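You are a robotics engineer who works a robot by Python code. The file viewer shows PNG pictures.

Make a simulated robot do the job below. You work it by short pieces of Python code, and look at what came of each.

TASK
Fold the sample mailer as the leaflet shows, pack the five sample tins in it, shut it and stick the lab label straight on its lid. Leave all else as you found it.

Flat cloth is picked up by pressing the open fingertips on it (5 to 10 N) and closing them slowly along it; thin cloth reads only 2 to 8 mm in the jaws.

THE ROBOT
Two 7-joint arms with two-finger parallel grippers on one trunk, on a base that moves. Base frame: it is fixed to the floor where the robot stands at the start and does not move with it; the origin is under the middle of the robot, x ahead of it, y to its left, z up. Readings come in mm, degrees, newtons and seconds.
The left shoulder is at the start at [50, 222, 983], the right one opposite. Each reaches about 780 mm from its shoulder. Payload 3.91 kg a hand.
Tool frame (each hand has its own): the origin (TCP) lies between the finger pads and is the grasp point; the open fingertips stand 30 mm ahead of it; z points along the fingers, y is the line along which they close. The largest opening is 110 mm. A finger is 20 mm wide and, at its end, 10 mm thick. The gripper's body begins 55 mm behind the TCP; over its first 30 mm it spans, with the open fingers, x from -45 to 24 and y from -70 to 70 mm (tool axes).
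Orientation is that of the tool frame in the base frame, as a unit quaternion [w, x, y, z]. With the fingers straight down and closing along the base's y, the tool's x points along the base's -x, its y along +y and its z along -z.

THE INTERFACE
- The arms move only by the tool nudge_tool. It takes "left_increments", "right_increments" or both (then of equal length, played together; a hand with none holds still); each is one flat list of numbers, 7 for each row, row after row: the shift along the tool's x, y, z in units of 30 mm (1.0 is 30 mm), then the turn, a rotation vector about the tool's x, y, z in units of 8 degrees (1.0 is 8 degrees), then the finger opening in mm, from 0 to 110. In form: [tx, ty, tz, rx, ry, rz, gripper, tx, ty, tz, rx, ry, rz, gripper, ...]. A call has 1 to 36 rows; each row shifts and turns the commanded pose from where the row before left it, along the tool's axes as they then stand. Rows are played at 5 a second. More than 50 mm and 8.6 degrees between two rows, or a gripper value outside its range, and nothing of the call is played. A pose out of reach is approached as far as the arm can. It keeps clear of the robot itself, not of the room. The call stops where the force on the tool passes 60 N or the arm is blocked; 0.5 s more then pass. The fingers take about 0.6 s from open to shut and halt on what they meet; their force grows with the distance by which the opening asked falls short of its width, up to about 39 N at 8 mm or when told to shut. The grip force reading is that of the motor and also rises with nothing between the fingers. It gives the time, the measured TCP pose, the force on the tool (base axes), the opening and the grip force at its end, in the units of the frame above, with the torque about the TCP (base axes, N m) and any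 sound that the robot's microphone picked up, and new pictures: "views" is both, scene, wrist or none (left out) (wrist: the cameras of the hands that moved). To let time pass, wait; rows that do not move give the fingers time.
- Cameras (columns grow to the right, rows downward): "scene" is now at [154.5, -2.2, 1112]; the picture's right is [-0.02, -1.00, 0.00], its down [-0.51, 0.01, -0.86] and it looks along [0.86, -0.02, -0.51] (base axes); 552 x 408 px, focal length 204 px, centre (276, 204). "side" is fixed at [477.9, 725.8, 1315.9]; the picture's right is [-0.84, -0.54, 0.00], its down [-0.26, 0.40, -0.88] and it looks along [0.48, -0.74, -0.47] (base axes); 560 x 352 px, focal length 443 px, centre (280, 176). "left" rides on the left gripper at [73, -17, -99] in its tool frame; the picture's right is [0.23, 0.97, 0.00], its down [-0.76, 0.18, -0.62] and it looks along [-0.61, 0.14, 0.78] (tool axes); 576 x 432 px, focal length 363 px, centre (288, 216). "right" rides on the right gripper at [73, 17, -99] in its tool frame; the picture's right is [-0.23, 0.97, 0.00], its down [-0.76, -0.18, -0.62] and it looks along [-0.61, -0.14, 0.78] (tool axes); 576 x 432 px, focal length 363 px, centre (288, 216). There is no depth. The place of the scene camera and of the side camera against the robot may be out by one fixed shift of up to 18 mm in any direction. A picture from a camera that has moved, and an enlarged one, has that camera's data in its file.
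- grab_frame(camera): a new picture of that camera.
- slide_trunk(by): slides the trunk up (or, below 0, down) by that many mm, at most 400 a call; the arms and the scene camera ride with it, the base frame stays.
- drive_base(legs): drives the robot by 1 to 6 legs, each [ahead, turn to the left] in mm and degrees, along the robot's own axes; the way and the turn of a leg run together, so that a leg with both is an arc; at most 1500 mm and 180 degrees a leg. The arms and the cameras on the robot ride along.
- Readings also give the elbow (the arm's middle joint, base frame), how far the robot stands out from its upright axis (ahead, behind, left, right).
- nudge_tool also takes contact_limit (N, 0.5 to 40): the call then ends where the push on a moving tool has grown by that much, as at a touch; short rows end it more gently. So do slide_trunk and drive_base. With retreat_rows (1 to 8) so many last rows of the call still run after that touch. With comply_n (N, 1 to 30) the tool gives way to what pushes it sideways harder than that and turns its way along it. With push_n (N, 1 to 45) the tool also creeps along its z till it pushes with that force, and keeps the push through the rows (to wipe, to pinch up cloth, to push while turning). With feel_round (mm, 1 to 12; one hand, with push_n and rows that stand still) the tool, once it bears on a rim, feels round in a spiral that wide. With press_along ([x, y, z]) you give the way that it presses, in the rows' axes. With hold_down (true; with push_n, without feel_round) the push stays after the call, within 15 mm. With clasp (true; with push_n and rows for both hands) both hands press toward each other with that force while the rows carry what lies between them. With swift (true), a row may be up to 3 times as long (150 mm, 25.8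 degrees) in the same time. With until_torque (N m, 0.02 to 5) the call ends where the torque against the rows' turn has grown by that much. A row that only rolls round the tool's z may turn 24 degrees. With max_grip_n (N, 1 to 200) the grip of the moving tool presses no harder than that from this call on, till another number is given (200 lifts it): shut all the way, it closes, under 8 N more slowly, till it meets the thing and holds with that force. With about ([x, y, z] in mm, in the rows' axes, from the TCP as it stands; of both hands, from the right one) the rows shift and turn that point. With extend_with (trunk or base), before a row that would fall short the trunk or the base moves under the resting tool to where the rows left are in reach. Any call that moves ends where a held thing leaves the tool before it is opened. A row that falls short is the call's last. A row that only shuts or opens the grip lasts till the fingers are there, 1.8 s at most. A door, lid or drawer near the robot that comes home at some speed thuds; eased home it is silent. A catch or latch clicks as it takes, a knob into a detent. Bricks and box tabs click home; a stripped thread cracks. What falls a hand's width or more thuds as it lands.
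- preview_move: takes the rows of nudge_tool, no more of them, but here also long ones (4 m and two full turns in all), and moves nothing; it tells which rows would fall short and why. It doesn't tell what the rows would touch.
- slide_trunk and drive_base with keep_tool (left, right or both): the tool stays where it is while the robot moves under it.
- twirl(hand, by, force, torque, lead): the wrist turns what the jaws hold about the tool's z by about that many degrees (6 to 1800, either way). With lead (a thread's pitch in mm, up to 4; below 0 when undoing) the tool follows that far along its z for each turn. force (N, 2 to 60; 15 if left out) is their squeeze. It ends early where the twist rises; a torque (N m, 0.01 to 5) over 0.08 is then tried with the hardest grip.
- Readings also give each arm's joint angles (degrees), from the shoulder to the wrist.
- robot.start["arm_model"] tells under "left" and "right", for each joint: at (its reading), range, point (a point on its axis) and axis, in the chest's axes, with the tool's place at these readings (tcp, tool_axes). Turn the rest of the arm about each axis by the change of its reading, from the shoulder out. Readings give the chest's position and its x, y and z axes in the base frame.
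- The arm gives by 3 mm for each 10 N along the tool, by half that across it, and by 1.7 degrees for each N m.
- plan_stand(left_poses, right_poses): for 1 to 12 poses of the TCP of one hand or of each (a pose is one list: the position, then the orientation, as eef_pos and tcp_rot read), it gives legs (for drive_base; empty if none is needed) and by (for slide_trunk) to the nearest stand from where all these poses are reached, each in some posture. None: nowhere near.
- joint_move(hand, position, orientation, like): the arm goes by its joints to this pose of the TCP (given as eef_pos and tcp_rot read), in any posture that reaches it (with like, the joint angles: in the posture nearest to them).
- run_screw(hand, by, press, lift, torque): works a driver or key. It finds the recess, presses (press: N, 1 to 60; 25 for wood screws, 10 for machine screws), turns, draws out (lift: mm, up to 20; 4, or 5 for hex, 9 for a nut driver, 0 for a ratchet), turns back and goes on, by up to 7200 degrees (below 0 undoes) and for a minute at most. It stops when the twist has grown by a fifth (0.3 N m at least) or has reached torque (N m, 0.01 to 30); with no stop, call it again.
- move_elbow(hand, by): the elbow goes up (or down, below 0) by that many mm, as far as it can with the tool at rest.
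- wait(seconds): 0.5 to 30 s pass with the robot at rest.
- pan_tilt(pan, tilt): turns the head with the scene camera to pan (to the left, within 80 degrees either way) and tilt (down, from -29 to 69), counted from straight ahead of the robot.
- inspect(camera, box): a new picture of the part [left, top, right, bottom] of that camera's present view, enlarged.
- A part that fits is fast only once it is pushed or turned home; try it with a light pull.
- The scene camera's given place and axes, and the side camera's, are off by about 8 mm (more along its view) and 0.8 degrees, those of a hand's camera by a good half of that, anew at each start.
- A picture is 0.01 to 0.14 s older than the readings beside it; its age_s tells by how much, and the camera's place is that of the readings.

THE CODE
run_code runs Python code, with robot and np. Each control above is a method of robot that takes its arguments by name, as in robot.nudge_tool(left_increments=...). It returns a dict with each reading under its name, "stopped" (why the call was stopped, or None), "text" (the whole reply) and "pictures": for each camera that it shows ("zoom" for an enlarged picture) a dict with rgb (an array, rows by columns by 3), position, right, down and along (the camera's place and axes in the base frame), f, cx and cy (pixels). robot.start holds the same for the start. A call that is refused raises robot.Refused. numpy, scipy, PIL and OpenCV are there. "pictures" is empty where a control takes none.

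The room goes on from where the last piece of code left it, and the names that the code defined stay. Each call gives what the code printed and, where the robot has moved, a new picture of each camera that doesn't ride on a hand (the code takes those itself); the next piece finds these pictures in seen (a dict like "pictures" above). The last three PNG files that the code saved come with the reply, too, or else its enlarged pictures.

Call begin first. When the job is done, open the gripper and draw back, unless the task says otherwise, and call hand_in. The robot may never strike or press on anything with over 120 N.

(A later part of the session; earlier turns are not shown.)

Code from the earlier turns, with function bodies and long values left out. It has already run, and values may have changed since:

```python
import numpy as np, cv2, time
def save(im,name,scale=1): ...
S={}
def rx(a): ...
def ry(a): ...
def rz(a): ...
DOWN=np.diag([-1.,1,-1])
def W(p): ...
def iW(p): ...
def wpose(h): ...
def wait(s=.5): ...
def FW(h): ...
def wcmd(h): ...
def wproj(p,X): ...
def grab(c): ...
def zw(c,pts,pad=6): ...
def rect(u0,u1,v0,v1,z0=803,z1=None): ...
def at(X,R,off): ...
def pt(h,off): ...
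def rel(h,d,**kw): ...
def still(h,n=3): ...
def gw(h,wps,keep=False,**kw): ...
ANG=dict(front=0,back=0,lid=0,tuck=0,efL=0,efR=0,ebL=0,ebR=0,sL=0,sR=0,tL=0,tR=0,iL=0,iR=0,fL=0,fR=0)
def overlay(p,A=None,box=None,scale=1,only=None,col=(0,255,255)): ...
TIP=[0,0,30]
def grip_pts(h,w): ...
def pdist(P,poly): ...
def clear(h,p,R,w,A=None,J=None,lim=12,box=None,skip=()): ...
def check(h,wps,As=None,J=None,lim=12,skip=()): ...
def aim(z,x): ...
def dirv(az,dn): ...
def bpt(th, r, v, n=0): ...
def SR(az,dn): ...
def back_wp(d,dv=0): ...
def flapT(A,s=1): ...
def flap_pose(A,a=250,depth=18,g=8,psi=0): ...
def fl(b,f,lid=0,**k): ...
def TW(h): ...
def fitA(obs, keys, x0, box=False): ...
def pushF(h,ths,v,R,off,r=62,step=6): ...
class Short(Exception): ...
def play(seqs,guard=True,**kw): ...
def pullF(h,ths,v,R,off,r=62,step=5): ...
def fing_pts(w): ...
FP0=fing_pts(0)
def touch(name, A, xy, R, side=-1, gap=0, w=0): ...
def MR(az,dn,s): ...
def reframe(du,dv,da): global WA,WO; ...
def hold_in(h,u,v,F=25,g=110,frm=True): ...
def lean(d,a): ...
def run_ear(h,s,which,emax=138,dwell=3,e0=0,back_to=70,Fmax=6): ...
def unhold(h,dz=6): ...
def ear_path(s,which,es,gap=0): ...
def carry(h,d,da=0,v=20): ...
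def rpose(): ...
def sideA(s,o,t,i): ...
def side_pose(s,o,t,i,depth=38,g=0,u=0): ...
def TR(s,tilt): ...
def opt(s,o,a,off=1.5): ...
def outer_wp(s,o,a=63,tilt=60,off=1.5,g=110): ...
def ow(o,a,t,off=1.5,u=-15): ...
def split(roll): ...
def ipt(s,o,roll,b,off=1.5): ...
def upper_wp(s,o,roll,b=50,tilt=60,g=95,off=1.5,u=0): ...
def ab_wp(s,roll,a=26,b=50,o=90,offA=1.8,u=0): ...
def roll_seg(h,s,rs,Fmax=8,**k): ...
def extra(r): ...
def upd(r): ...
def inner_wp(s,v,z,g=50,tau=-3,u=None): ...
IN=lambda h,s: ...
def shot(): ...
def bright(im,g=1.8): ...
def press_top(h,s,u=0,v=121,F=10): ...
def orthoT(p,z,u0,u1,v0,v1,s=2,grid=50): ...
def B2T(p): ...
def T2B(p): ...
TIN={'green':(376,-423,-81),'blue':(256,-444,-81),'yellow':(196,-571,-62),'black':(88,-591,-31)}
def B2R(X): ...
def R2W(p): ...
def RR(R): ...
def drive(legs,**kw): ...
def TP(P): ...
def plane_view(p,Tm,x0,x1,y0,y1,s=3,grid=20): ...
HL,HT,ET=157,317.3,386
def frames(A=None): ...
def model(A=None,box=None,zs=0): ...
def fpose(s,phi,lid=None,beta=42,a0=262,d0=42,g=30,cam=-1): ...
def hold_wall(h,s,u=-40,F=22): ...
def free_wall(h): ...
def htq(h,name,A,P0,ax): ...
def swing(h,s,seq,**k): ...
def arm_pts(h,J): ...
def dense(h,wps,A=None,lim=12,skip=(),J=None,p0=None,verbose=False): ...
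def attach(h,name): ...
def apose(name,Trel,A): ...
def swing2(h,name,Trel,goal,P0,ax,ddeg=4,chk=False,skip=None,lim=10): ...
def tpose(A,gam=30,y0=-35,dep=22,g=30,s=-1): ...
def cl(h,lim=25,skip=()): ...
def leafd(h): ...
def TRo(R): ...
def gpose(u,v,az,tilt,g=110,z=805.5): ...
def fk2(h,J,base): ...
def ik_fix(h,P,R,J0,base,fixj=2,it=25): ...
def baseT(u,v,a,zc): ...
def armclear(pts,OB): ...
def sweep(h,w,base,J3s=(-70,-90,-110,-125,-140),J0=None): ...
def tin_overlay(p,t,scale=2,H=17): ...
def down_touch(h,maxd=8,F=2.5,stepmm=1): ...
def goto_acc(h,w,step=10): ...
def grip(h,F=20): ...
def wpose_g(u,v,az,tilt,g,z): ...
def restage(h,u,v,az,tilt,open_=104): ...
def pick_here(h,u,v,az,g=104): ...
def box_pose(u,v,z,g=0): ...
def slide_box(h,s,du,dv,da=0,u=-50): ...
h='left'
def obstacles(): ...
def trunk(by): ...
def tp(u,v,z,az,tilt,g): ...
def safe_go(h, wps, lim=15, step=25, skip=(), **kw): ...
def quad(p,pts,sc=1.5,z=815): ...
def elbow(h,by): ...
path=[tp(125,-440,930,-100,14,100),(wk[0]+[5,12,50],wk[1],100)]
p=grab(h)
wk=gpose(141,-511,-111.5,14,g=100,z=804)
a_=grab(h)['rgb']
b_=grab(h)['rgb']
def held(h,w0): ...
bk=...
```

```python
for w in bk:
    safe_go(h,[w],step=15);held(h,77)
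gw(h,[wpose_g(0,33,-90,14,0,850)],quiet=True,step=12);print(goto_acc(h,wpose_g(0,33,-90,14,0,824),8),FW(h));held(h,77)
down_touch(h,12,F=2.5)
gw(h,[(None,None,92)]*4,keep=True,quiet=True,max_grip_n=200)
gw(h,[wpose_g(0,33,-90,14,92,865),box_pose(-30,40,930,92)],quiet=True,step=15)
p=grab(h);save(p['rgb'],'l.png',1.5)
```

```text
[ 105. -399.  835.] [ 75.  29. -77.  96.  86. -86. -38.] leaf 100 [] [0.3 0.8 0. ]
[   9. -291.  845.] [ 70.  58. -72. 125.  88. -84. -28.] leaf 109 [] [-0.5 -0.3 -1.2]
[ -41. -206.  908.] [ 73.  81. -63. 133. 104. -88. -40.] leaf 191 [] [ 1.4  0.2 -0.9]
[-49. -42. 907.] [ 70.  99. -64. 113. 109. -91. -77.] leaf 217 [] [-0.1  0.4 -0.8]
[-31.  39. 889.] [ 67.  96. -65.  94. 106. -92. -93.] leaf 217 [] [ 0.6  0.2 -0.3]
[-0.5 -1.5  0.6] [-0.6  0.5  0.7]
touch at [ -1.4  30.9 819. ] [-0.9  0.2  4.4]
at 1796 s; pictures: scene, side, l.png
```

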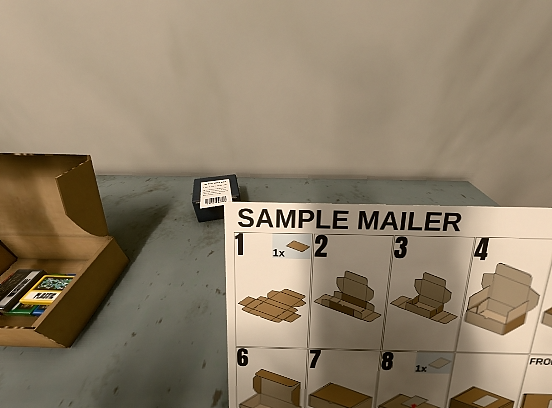

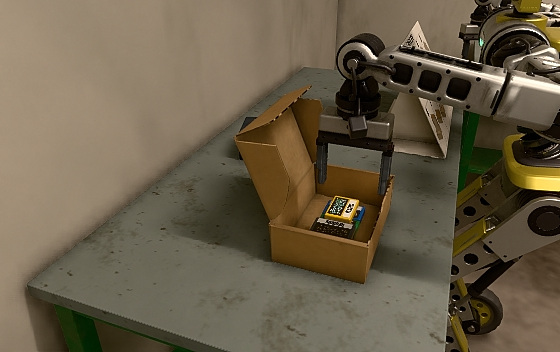

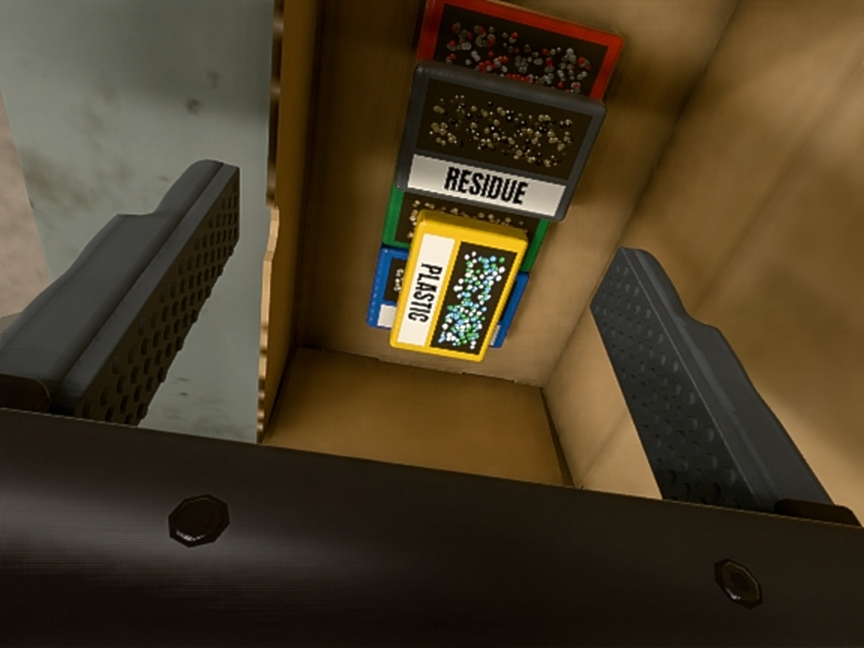

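```python
gw('left',[box_pose(-50,30,960,60)],quiet=True)
drive([[-380,0]])
trunk(95)
wl=[(R2W([300,280,1030]),RR(rz(-45)@DOWN),60)];wr=[(R2W([260,-400,1030]),RR(rz(-30)@DOWN),60),(R2W([300,-200,1030]),RR(DOWN),60)]
dense('left',wl);dense('right',wr)
gw('left',wl);gw('right',wr);print(S['stands out'],B2R(S['left_elbow']),B2R(S['right_elbow']))
P,a=rpose();drive([[0,88-a]])
P,a=rpose();drive([[(15-P[1])/np.sin(np.radians(a)),0]])
P,a=rpose();drive([[0,2-a]])
upd(robot.pan_tilt(pan=0,tilt=45))
P,a=rpose();drive([[-500-P[0],0]])
z1=zw('scene',rect(-100,130,-190,190,800,1110));save(overlay(z1,scale=2),'s.png')
z3=zw('side',rect(-100,200,-150,150,800,1110));save(overlay(z3,scale=2),'sd.png')
```

```text
drive None t 1799.7 (array([-707.2, -490.1,    0. ]), 3.8599999999999994)
trunk None [164.3, -535.1, 1176.5] (array([-703.8, -494.5,    0. ]), 3.3599999999999994)
dense left {} J [  64.   74.  -51.  134.   95. -105.   13.]
dense right {} J [  84.   61.  -73.  136.   97. -100.   76.]
t=1804 left p=[-402.4 -200.3 1030.5] F=[0.4 0.2 0.1] w=60.2 J=[  68   74  -56  134   95 -104   13]
   TEXT: stops so far: 1
t=1808 right p=[-382.3 -679.4 1028.5] F=[ 0.2 -0.1 -0.2] w=60.2 J=[ 88  61 -79 136  96 -97  76] ERR [ 1.   1.1 -1.5]
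   TEXT: stops so far: 1
[363.0, 293.0, 571.0, 535.0] [ 137.6  506.3 1150.1] [ 207.5 -470.7 1180.2]
drive None t 1811.8 (array([-704.8, -491.9,    0. ]), 86.06)
drive None t 1815.0 (array([-671.7,   11.2,    0. ]), 85.86)
drive None t 1818.9 (array([-670.9,   13.6,    0. ]), -0.7400000000000002)
drive None t 1821.7 (array([-501.3,   10.5,    0. ]), -1.6399999999999997)
at 1822 s; pictures: scene, side, s.png, sd.png
```

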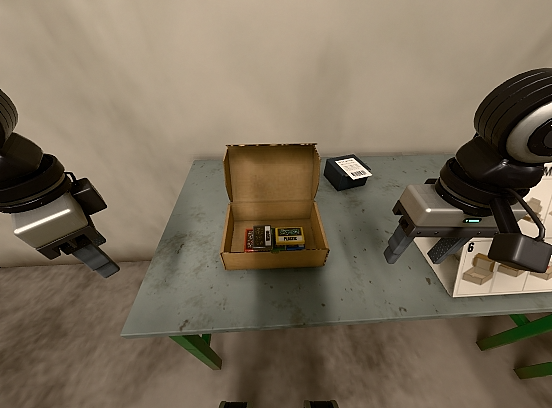

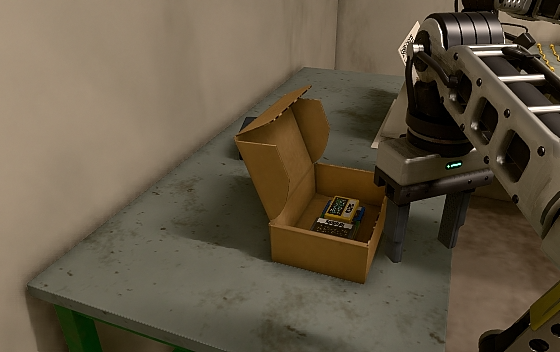

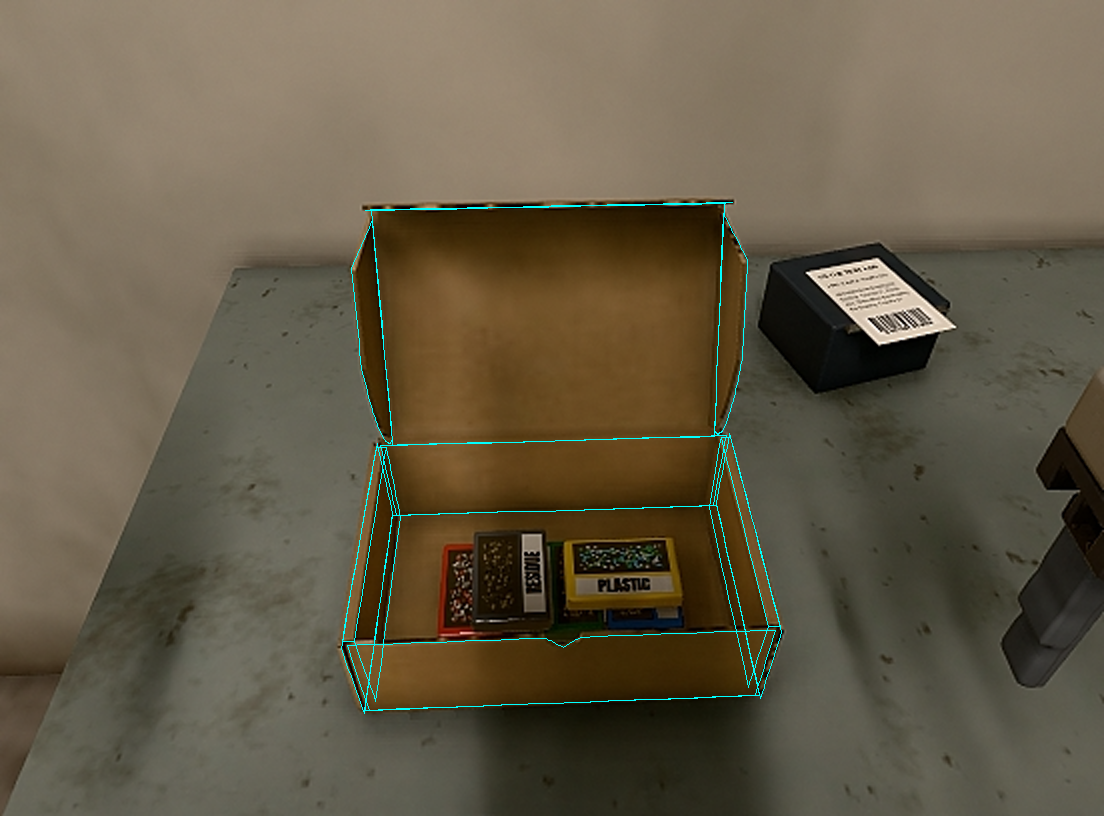

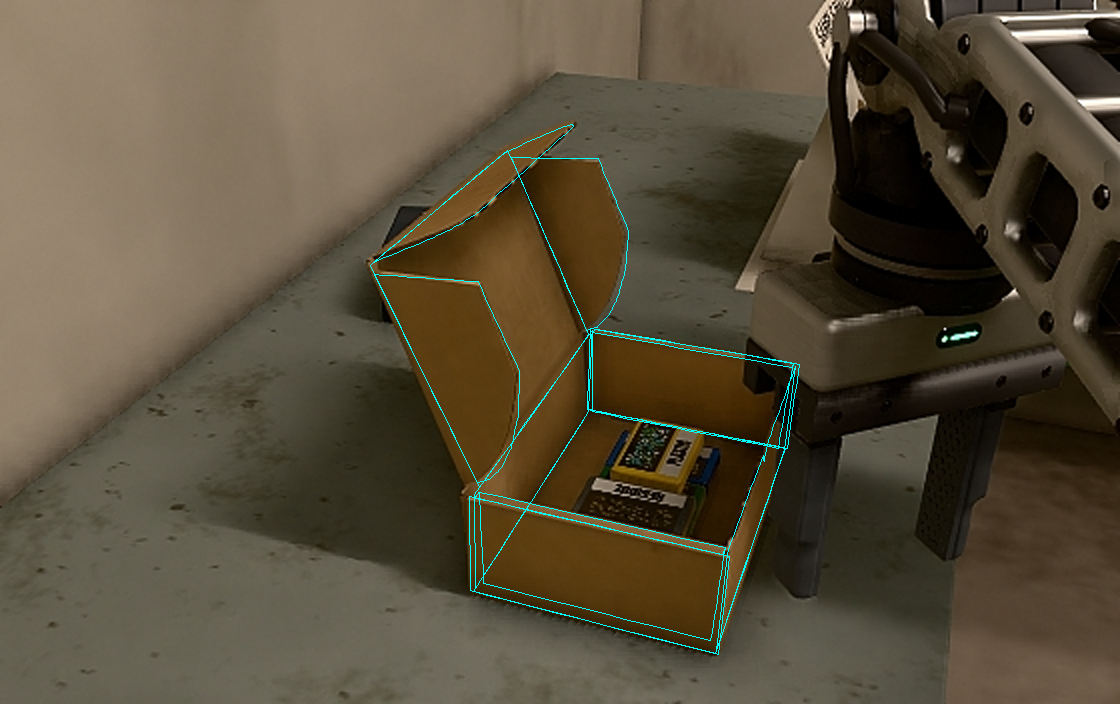

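```python
from scipy.spatial import cKDTree
def hh(wl,wr):
    A_=np.vstack(list(grip_pts('left',wl[2]).values()))@wl[1].T+wl[0];B_=np.vstack(list(grip_pts('right',wr[2]).values()))@wr[1].T+wr[0]
    return round(cKDTree(A_).query(B_)[0].min())
RS=ry(-38)@DOWN
stop=touch('front',{},(-141,10),RS,gap=0.5,w=110)
def lidpush(l,gap=0,a=288,y=55):
    tilt=np.interp(l,[-26,10,45,90],[20,20,5,0]);az=np.interp(l,[-26,10,45,90],[0,0,-60,-60])
    R=ry(-tilt)@rz(az)@DOWN
    if l<20:
        # side of the finger bears on the tuck crease
        T=frames(dict(lid=l))['lid'];C=T[:3,:3]@[HT+1.5,y,-1.5]+T[:3,3]
        n=ry(-tilt)@[1,0,0];d=R[:,2];P=FP0@R.T;p=C+d*(HT-a)-d*30
        Q=P+p;m=(np.abs((Q-C)@d)<6) if l<15 else ((Q-C)@d>-6)
        return (p+n*(gap-((Q[m]-C)@n).min()),R,0)
    return touch('lid',dict(lid=l),(a,y),R,gap=gap)
ls=[-26,-15,-5,5,15,19,21,25,35,45,55,65,75,85,90]
As=[dict(lid=l) for l in ls];wl=[lidpush(l) for l in ls]
check('left',wl,As,lim=14);print([hh(w,stop) for w in wl])
check('right',[stop]*4,[dict(lid=l) for l in (40,50,55,60)],lim=14)
```

```text
0 [ 161.   55. 1027.] J [ 86   9 -76  52  65 -84  44]  ['fing-lid 1', 'fing-tuck 1']
1 [ 132.   55. 1038.] J [ 90  14 -83  65  71 -84  52]  ['fing-lid 1', 'fing-tuck 1']
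2 [ 105.   55. 1043.] J [ 94  18 -88  74  75 -84  59]  ['fing-lid 1', 'fing-tuck 1']
3 [  76.   55. 1043.] J [ 96  21 -91  83  77 -83  65]  ['fing-lid 1', 'fing-tuck 1']
4 [  51.   55. 1038.] J [ 97  23 -93  89  80 -83  60]  ['fing-lid 0', 'fing-tuck 1']
5 [  41.   55. 1035.] J [ 98  23 -94  90  82 -83  54]  ['fing-lid -0', 'fing-tuck 1']
6 [  37.   55. 1033.] J [ 98  24 -94  90  83 -83  51]  ['fing-lid -1', 'fing-tuck 1']
7 [  29.   55. 1030.] J [ 98  24 -95  91  85 -84  44]  ['fing-lid -1', 'fing-tuck 1']
8 [  10.   55. 1021.] J [ 98  24 -95  93  88 -85  28]  ['fing-lid -1', 'fing-tuck 5']
9 [  -9.   55. 1006.] J [ 96  25 -96  94  91 -85  12]  ['fing-lid -1', 'fing-tuck 10']
10 [-25.  55. 988.] J [ 94  25 -96  97  90 -84  14]  ['fing-lid -1', 'fing-tuck 13']
11 [-37.  55. 967.] J [ 92  26 -97  99  88 -83  16]  ['fing-lid -1']
12 [-46.  55. 945.] J [ 88  26 -97 100  86 -83  17]  ['fing-lid -1']
13 [-50.  55. 921.] J [ 84  26 -96  99  83 -82  16]  ['fing-lid -0']
14 [-50.  55. 908.] J [ 82  26 -96  98  82 -82  16]  ['fing-lid -0']
[166, 146, 127, 105, 81, 74, 72, 72, 77, 53, 31, 11, 2, 1, 2]
0 [-109.   10.  885.] J [  68   12 -102  116   26  -96  105]  ['fing-front 1']
1 [-109.   10.  885.] J [  65   13 -100  116   24  -97  102]  ['fing-front 1']
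2 [-109.   10.  885.] J [ 64  13 -98 116  23 -98 101]  ['fing-front 1']
3 [-109.   10.  885.] J [ 63  13 -98 116  23 -98 100]  ['fing-front 1', 'fing-tuck 8']
at 1822 s; pictures: none, as the robot has not moved
```

```python
def lidpush(l,gap=0,a=286,y=70):
    tilt=np.interp(l,[-26,15,45,90],[20,20,0,0]);az=np.interp(l,[-26,10,45,90],[0,0,-85,-85]);side=np.interp(l,[-26,25,55,90],[0,0,35,35])
    R=rx(-side)@ry(-tilt)@rz(az)@DOWN
    if l<20:
        T=frames(dict(lid=l))['lid'];C=T[:3,:3]@[HT+1.5,y,-1.5]+T[:3,3]
        n=ry(-tilt)@[1,0,0];d=R[:,2];P=FP0@R.T;p=C+d*(HT-a)-d*30
        Q=P+p;m=(np.abs((Q-C)@d)<6) if l<15 else ((Q-C)@d>-6)
        return (p+n*(gap-((Q[m]-C)@n).min()),R,0)
    return touch('lid',dict(lid=l),(a,y),R,gap=gap)
RS=ry(-42)@DOWN
stop=touch('front',{},(-141,22),RS,gap=0.5,w=110)
wl=[lidpush(l) for l in ls];print(wl[-1][1][:,2])
check('left',wl,As,lim=10,skip=('lid','tuck'));print([hh(w,stop) for w in wl])
RT=ry(-48)@DOWN
S2=[(50,87),(52,98),(55,108),(60,109),(65,109),(69,107),(73,104)]
wr=[touch('tuck',dict(lid=l,tuck=t),(HT+33,-10),RT,w=60) for l,t in S2]
check('right',wr,[dict(lid=l,tuck=t) for l,t in S2],lim=10,skip=('tuck',))
print([hh(lidpush(l),w) for (l,t),w in zip(S2,wr)])
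for l,t in S2:
    T=frames(dict(lid=l,tuck=t))['tuck'];print(l,t,np.round(T[:3,:3]@[ET,0,-1.5]+T[:3,3],1))
```

```text
[ 0.  -0.6 -0.8]
0 [ 162.   70. 1025.] J [ 86  11 -75  54  65 -84  44]  []
1 [ 133.   70. 1036.] J [ 90  17 -83  66  71 -84  52]  []
2 [ 105.   70. 1041.] J [ 93  21 -88  76  75 -83  58]  []
3 [  77.   70. 1041.] J [ 96  24 -91  85  77 -83  64]  []
4 [  52.   70. 1037.] J [ 97  26 -93  92  78 -83  57]  []
5 [  43.   70. 1034.] J [ 98  26 -94  92  81 -83  47]  []
6 [  39.   70. 1032.] J [ 98  26 -94  92  82 -83  42]  []
7 [  30.   70. 1029.] J [ 98  26 -94  92  85 -84  32]  []
8 [  12.   76. 1018.] J [ 92  34 -88  95  91 -79   4]  []
9 [  -5.   82. 1002.] J [ 82  40 -81  97  97 -75 -27]  []
10 [-20.  87. 983.] J [ 71  46 -72 101  98 -67 -33]  []
11 [-33.  87. 964.] J [ 66  47 -70 104  95 -66 -32]  []
12 [-42.  87. 943.] J [ 61  47 -69 105  92 -65 -33]  []
13 [-47.  87. 920.] J [ 57  47 -69 105  89 -64 -34]  []
14 [-48.  87. 909.] J [ 55  47 -68 105  88 -63 -34]  []
[175, 154, 135, 114, 87, 86, 88, 96, 88, 84, 71, 52, 33, 17, 10]
0 [-89. -10. 977.] J [  86   14 -104  126   33  -99  111]  []
1 [-88. -10. 969.] J [  84   14 -104  125   32  -99  111]  []
2 [-88. -10. 959.] J [  81   14 -104  125   29  -99  109]  []
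3 [-94. -10. 946.] J [  76   15 -103  124   24 -100  108]  []
4 [-98. -10. 932.] J [  71   15 -101  124   20 -102  105]  []
5 [-101.  -10.  922.] J [  65   16  -99  123   14 -103  101]  []
6 [-105.  -10.  911.] J [  58   17  -95  123    8 -103   96]  ['fing-front 9']
[29, 31, 35, 36, 37, 39, 40]
50 87 [-90.4   0.  930.4]
52 98 [-81.6   0.  916.6]
55 108 [-72.4   0.  903.4]
60 109 [-72.9   0.  889.7]
65 109 [-73.3   0.  876.3]
69 107 [-75.3   0.  865.7]
73 104 [-77.7   0.  855. ]
at 1822 s; pictures: none, as the robot has not moved
```

```python
w0=lidpush(-26,gap=10);wa=(w0[0]+[0,110,18],w0[1],0);wb_=(w0[0]+[0,0,14],w0[1],0)
pl=[(np.array([40,240,1040.]),ry(-15)@DOWN,0),wa,wb_,w0]
dense('left',pl,lim=14,verbose=True)
pr_=[(stop[0]+[-25,-90,70],ry(-25)@DOWN,110),(stop[0]+[-14,0,6],RS,110)]
dense('right',pr_+[stop],lim=12,verbose=True)
gw('left',pl[:2]);gw('left',pl[2:],step=15)
gw('right',pr_);print(goto_acc('right',(stop[0]+[-2,0,0],RS,110),4),FW('right'))
z3=zw('side',rect(-130,200,-150,150,800,1110));save(overlay(z3,scale=2,only=['lid','front']),'sd.png')
save(grab('right')['rgb'],'r.png',1.5)
```

```text
0 [  40.  240. 1040.] [ 91.  52. -84.  99.  81. -87.  49.]
1 [ 171.  180. 1046.] [ 93.  26. -86.  59.  78. -80.  36.]
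2 [ 171.   70. 1042.] [ 92.  10. -85.  49.  75. -80.  42.]
3 [ 171.   70. 1028.] [ 91.  10. -85.  50.  74. -79.  43.]
dense left {(3, 'fing-lid'): 11.0, (3, 'fing-tuck'): 11.0} J [ 91.  10. -85.  50.  74. -79.  43.]
0 [-136.  -68.  954.] [  89.   28. -102.  133.   56.  -88.  106.]
1 [-125.   22.  890.] [  73.    6. -109.  118.   27.  -98.  115.]
2 [-111.   22.  884.] [  72.    8. -108.  115.   25.  -96.  111.]
dense right {(2, 'fing-front'): 1.0} J [  72.    8. -108.  115.   25.  -96.  111.]
t=1825 left p=[ 170.3  178.7 1046.3] F=[ 0.4 -1.3  0.4] w=0.0 J=[ 82  23 -62  59  59 -91  32]
   TEXT: stops so far: 1
t=1828 left p=[ 170.3   68.  1030.1] F=[ 0.  -0.9  0.6] w=0.0 J=[ 83   7 -63  50  55 -88  39] ERR [-1.  -2.   1.8]
   TEXT: stops so far: 1
t=1831 right p=[-125.7   24.5  890.1] F=[-0.8  0.2  0.6] w=109.7 J=[  73    6 -107  118   27 -100  113] ERR [-1.2  2.5  0.3]
   TEXT: stops so far: 1
[ 2.   1.2 -1.8] [0.7 0.6 0. ]
at 1832 s; pictures: scene, side, sd.png, r.png
```

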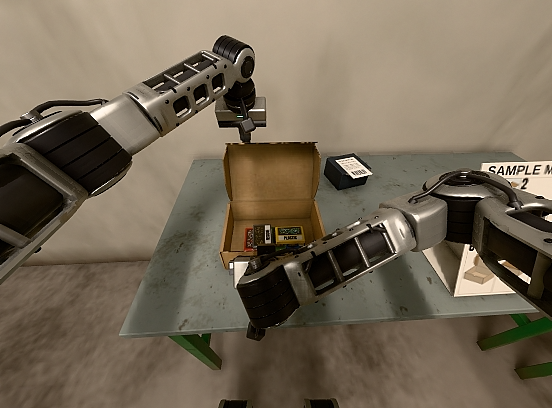

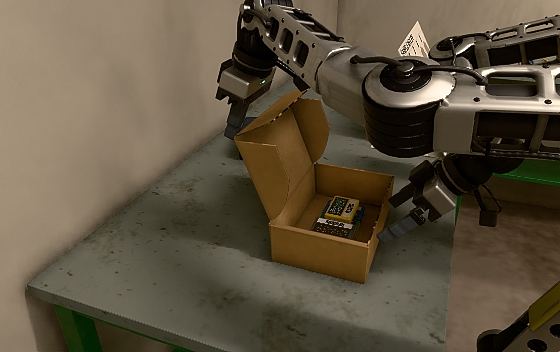

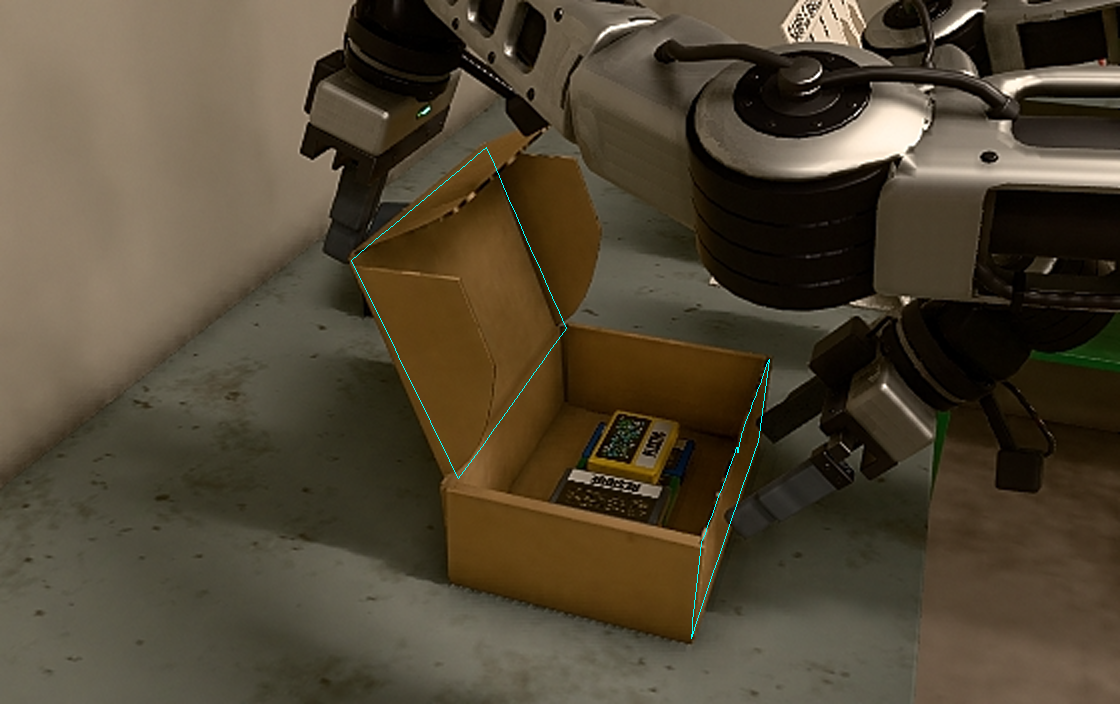

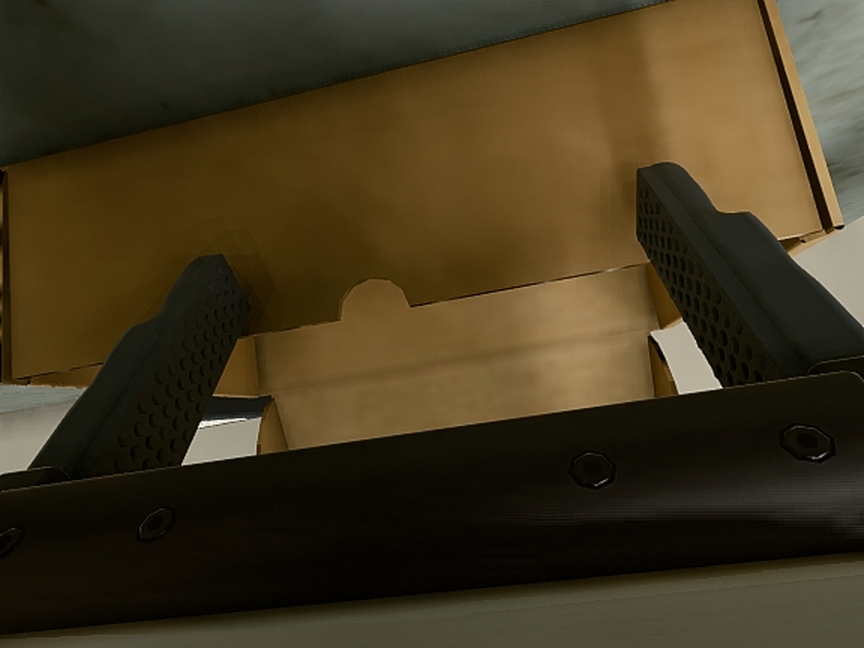

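```python
gw('right',[(stop[0]+[1,0,0],RS,110)],step=2,quiet=True);print(pt('right',TIP),FW('right'))
def lid_to(l1,dl=2.5,**k):
    l0=ANG['lid'];n=max(1,int(abs(l1-l0)/dl))
    gw('left',[lidpush(l,**k) for l in np.linspace(l0,l1,n+1)[1:]],keep=True,quiet=True);ANG['lid']=l1
    f=still('left');print('lid',l1,'FL',f,'FR',FW('right'),'tq %.3f'%htq('left','lid',{},[HL,0,0],[0,-1,0]),'err',np.round(wpose('left')[0]-wcmd('left')[0],1))
gw('left',[lidpush(-26,gap=2)],step=4,quiet=True)
for l in (-15,0,12): lid_to(l)
z3=zw('side',rect(-130,200,-150,150,800,1110));save(overlay(z3,scale=2,only=['lid','front','fL','tuck','sL']),'sd.png')
z1=zw('scene',rect(-100,130,-190,190,800,1060));save(overlay(z1,scale=2),'s.png')
```

```text
[-91.6  22.  863.2] [0.1 0.5 0.5]
lid -15 FL [ 0.2 -0.1  0. ] FR [-0.7  0.4 -0.7] tq -0.010 err [ 0.4 -0.6 -0.8]
lid 0 FL [0.2 0.2 1.3] FR [0.4 0.1 0.1] tq -0.055 err [-0.5  0.5 -0. ]
lid 12 FL [-0.   0.9 -0.5] FR [0.3 0.1 0.4] tq 0.003 err [-1.4 -1.8 -0.2]
at 1841 s; pictures: scene, side, sd.png, s.png
```

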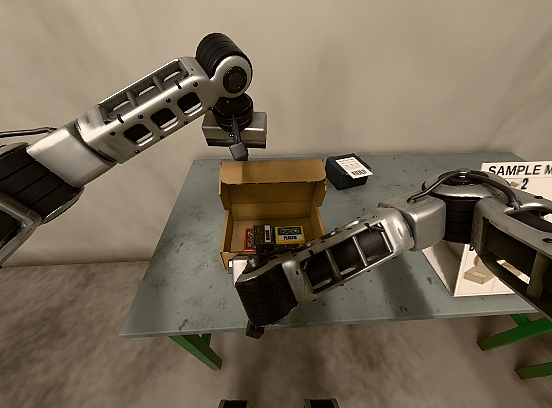

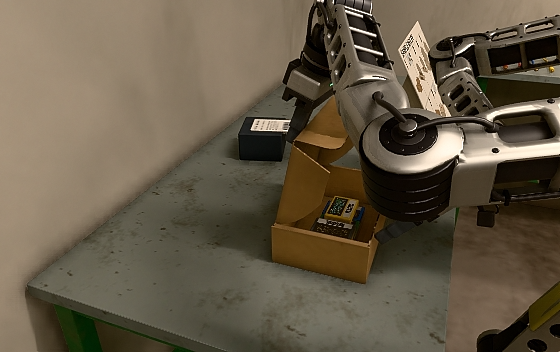

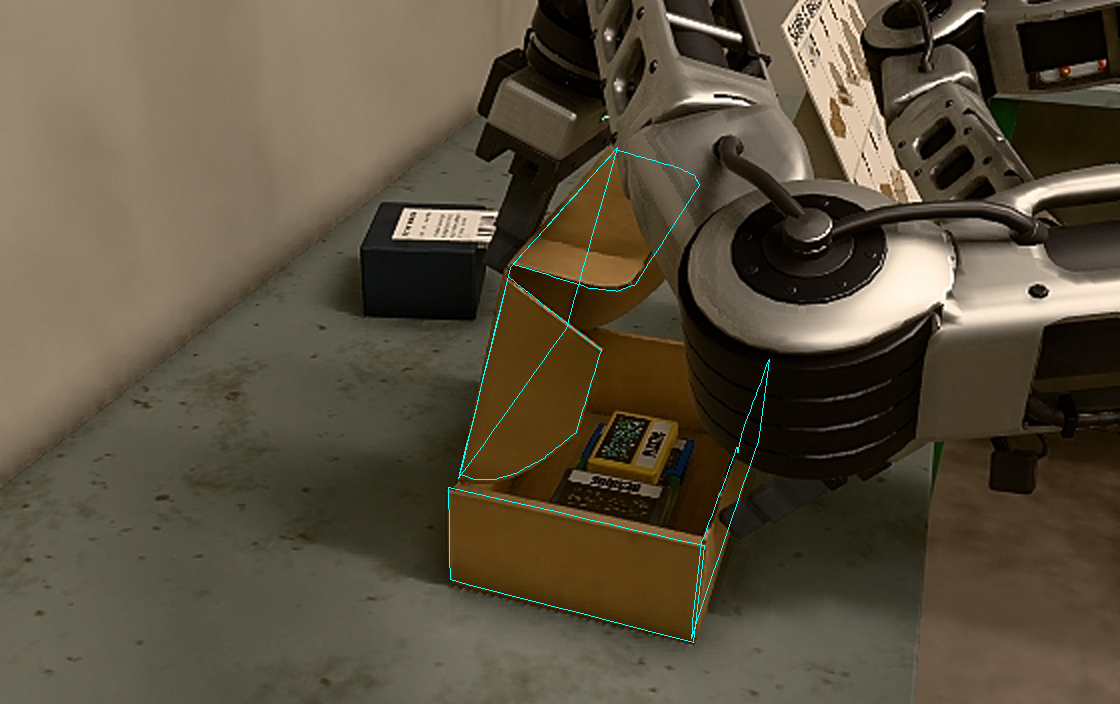

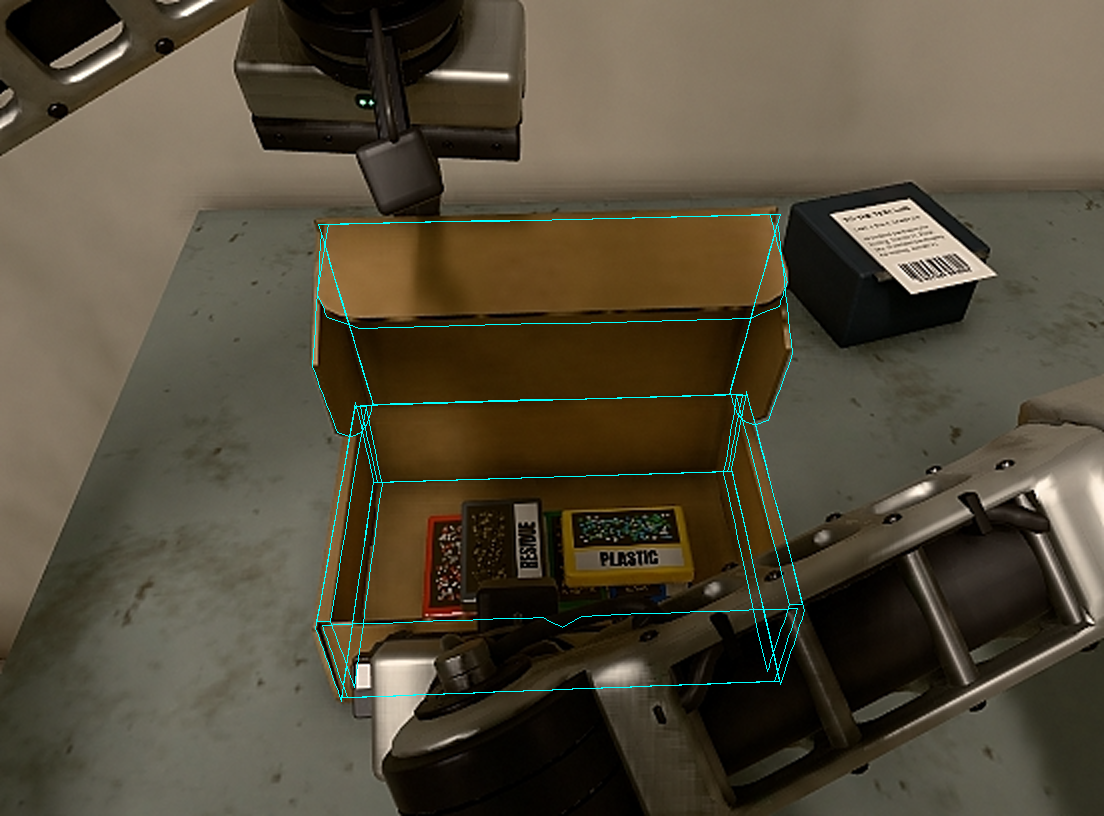

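```python
for l in (20,27,34,41,48):
    lid_to(l)
    if np.linalg.norm(FW('left'))>6: break
z3=zw('side',rect(-130,130,-150,150,800,1050));save(overlay(z3,scale=2,only=['lid','front','tuck']),'sd.png')
z1=zw('scene',rect(-100,100,-150,150,800,1020));save(z1['rgb'],'s.png',2)
save(grab('right')['rgb'],'r.png',1.5)
```

```text
lid 20 FL [ 0.2 -2.7  3.6] FR [0.  0.2 0.2] tq -0.192 err [-1.  -1.1  1.7]
lid 27 FL [ 2.6 -0.6 -0.2] FR [-2.6 -0.1  0.4] tq -0.318 err [ 0.3  0.8 -1.4]
lid 34 FL [ 3.1 -0.6  0.9] FR [-2.3  0.4  0.1] tq -0.452 err [-0.1 -0.4  0.2]
lid 41 FL [2.3 0.1 0. ] FR [-1.9  0.6 -1.2] tq -0.216 err [-0.4  0.9 -1.7]
lid 48 FL [ 0.2 -0.1  3.2] FR [-1.1  0.2  0. ] tq -0.299 err [ 0.3 -0.   0.2]
at 1850 s; pictures: scene, side, sd.png, s.png, r.png
```

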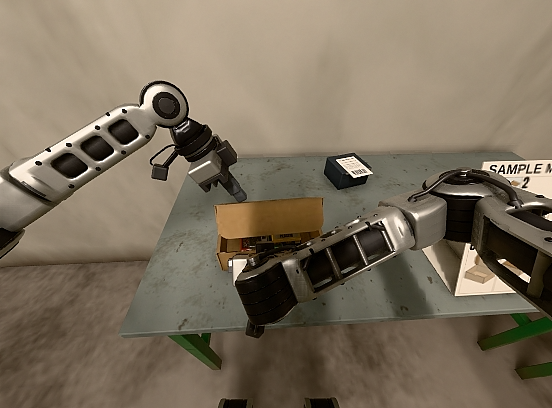

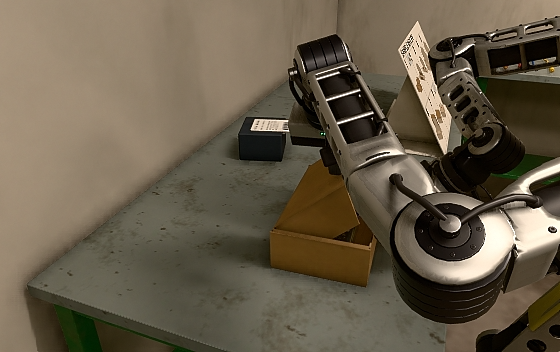

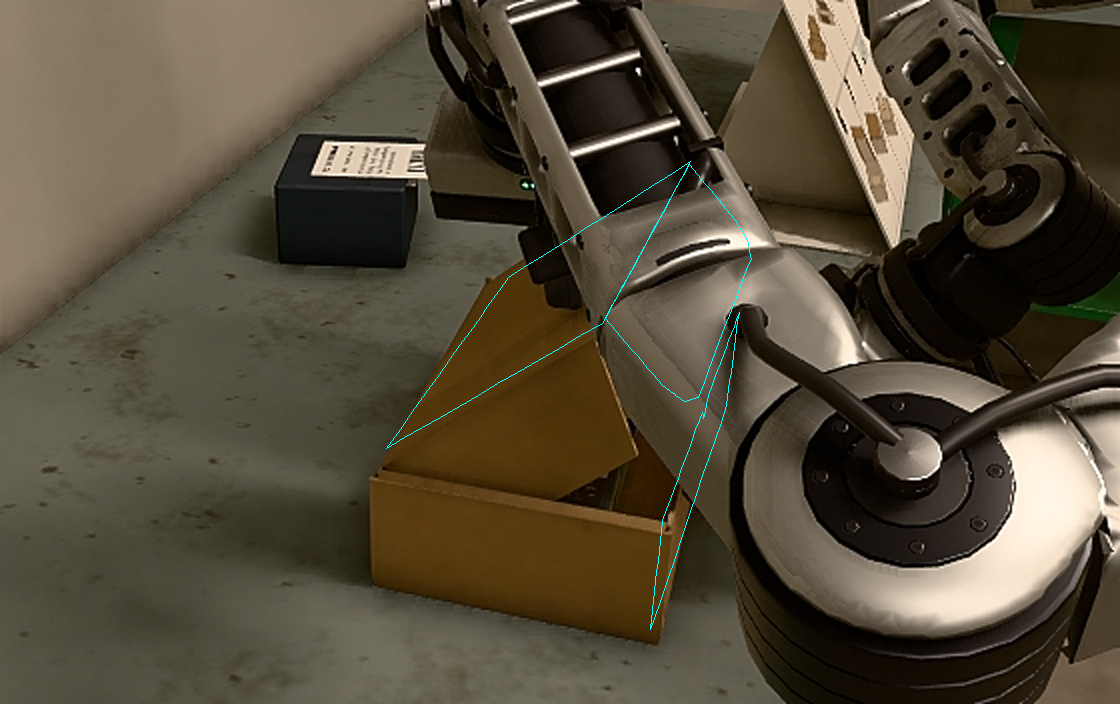

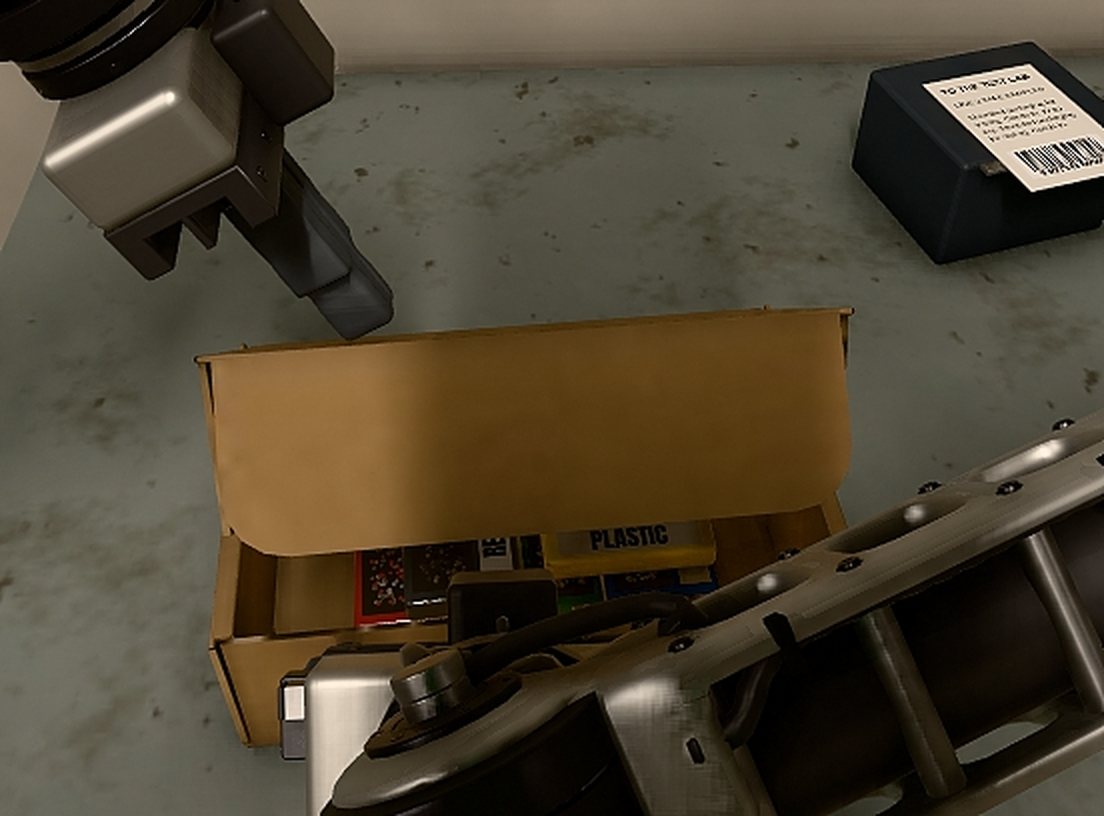

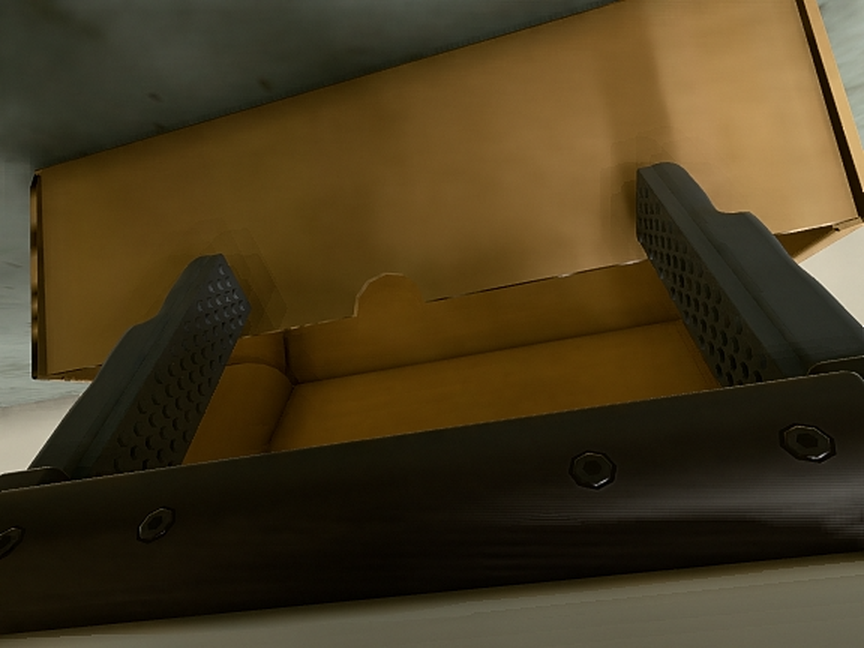

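```python
from scipy.optimize import least_squares
def fitbox(obs,keys=('lid','tuck')):
    def res(x):
        A={k:x[3+i] for i,k in enumerate(keys)};F=frames(A);out=[]
        for p,sc,uv,name,X in obs:
            P=np.array(X,float) if name is None else F[name][:3,:3]@np.array(X,float)+F[name][:3,3]
            P=rz(x[2])@P+[x[0],x[1],0];d=np.linalg.norm(W(P)-p['position'])
            out+=list((wproj(p,P[None])[0]-np.array(uv)/sc)*d/p['f'])
        return np.array(out)
    r=least_squares(res,[0,0,0]+[ANG[k] for k in keys]);print(np.round(r.x,1),np.round(r.fun,1));return r.x
pr=grab('right')
obs=[(z3,2,(371,584),None,(83,127.5,800)),(z3,2,(658,642),None,(-83,127.5,800)),(z3,2,(370,478),None,(83,127.5,878.5)),
(z1,2,(247,746),None,(-83,127.5,800)),(z1,2,(209,648),None,(-83,127.5,878.5)),(z1,2,(195,358),'lid',(HT+1,115,-1.5)),(z1,2,(853,311),'lid',(HT+1,-115,-1.5)),
(z1,2,(290,557),'tuck',(ET,85,0)),(pr,1.5,(33,378),None,(-83,-127.5,878.5)),(pr,1.5,(33,172),None,(-83,-127.5,800)),(pr,1.5,(392,274),None,(-82.5,0,866.5)),(z3,2,(637,455),'fL',(288,179.5,-1.5))]
x=fitbox(obs,('lid','tuck'))
```

```text
[ 3.5 10.9  3.6 47.7 70.9] [ 0.7  0.1 -0.6  2.  -0.  -2.   0.2  1.3  0.1 -0.1  0.   0.3  0.2  0.2 -0.   0.   1.4  1.   0.5 -1.7 -1.8  0.4 -0.9 -0.6]
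at 1850 s; pictures: none, as the robot has not moved
```

```python
old=lidpush(48);Pold=W(at(old[0],np.eye(3),[0,0,0])+old[1]@TIP)
reframe(3.5,10.9,3.6);ANG.update(lid=47.7,tuck=80,fL=89,fR=89)
Tl=frames()['lid'];q=np.linalg.inv(Tl)@np.r_[iW(Pold),1];print(q)
LK=dict(a=float(q[0]),y=float(q[1]))
print(np.round(lidpush(47.7,**LK)[0]-wcmd('left')[0],1))
def tuckpush(l,t,gap=0,s=33,y=-15): return touch('tuck',dict(lid=l,tuck=t),(HT+s,y),RT,w=60,gap=gap)
w=tuckpush(48,76,gap=12)
pr_=[(wcmd('right')[0]+[-28,-10,8],RT,60),(w[0]+[-15,0,-15],RT,60),w]
dense('right',pr_,lim=12);print([hh((*wcmd('left'),0),x_) for x_ in pr_])
gw('right',pr_,step=12)
p=grab('right');save(overlay(p,scale=2,only=['tuck','front','lid']),'r.png')
z3=zw('side',rect(-130,130,-150,150,800,1050));save(overlay(z3,scale=2,only=['lid','front','tuck']),'sd.png')
```

```text
[285.9  59.8  -8.6   1. ]
[-0.5 -0.1  0.5]
dense right {(1, 'fing-tuck'): 3.0} J [  86.   16.  -98.  129.   35. -100.  105.]
[110, 50, 33]
t=1853 right p=[-100.2  -14.9 1000. ] F=[-0.   0.2  0.4] w=59.9 J=[  86   16  -98  130   35 -100  105] ERR [-2.6  0.1  1.3]
   TEXT: stops so far: 1
at 1853 s; pictures: scene, side, r.png, sd.png
```

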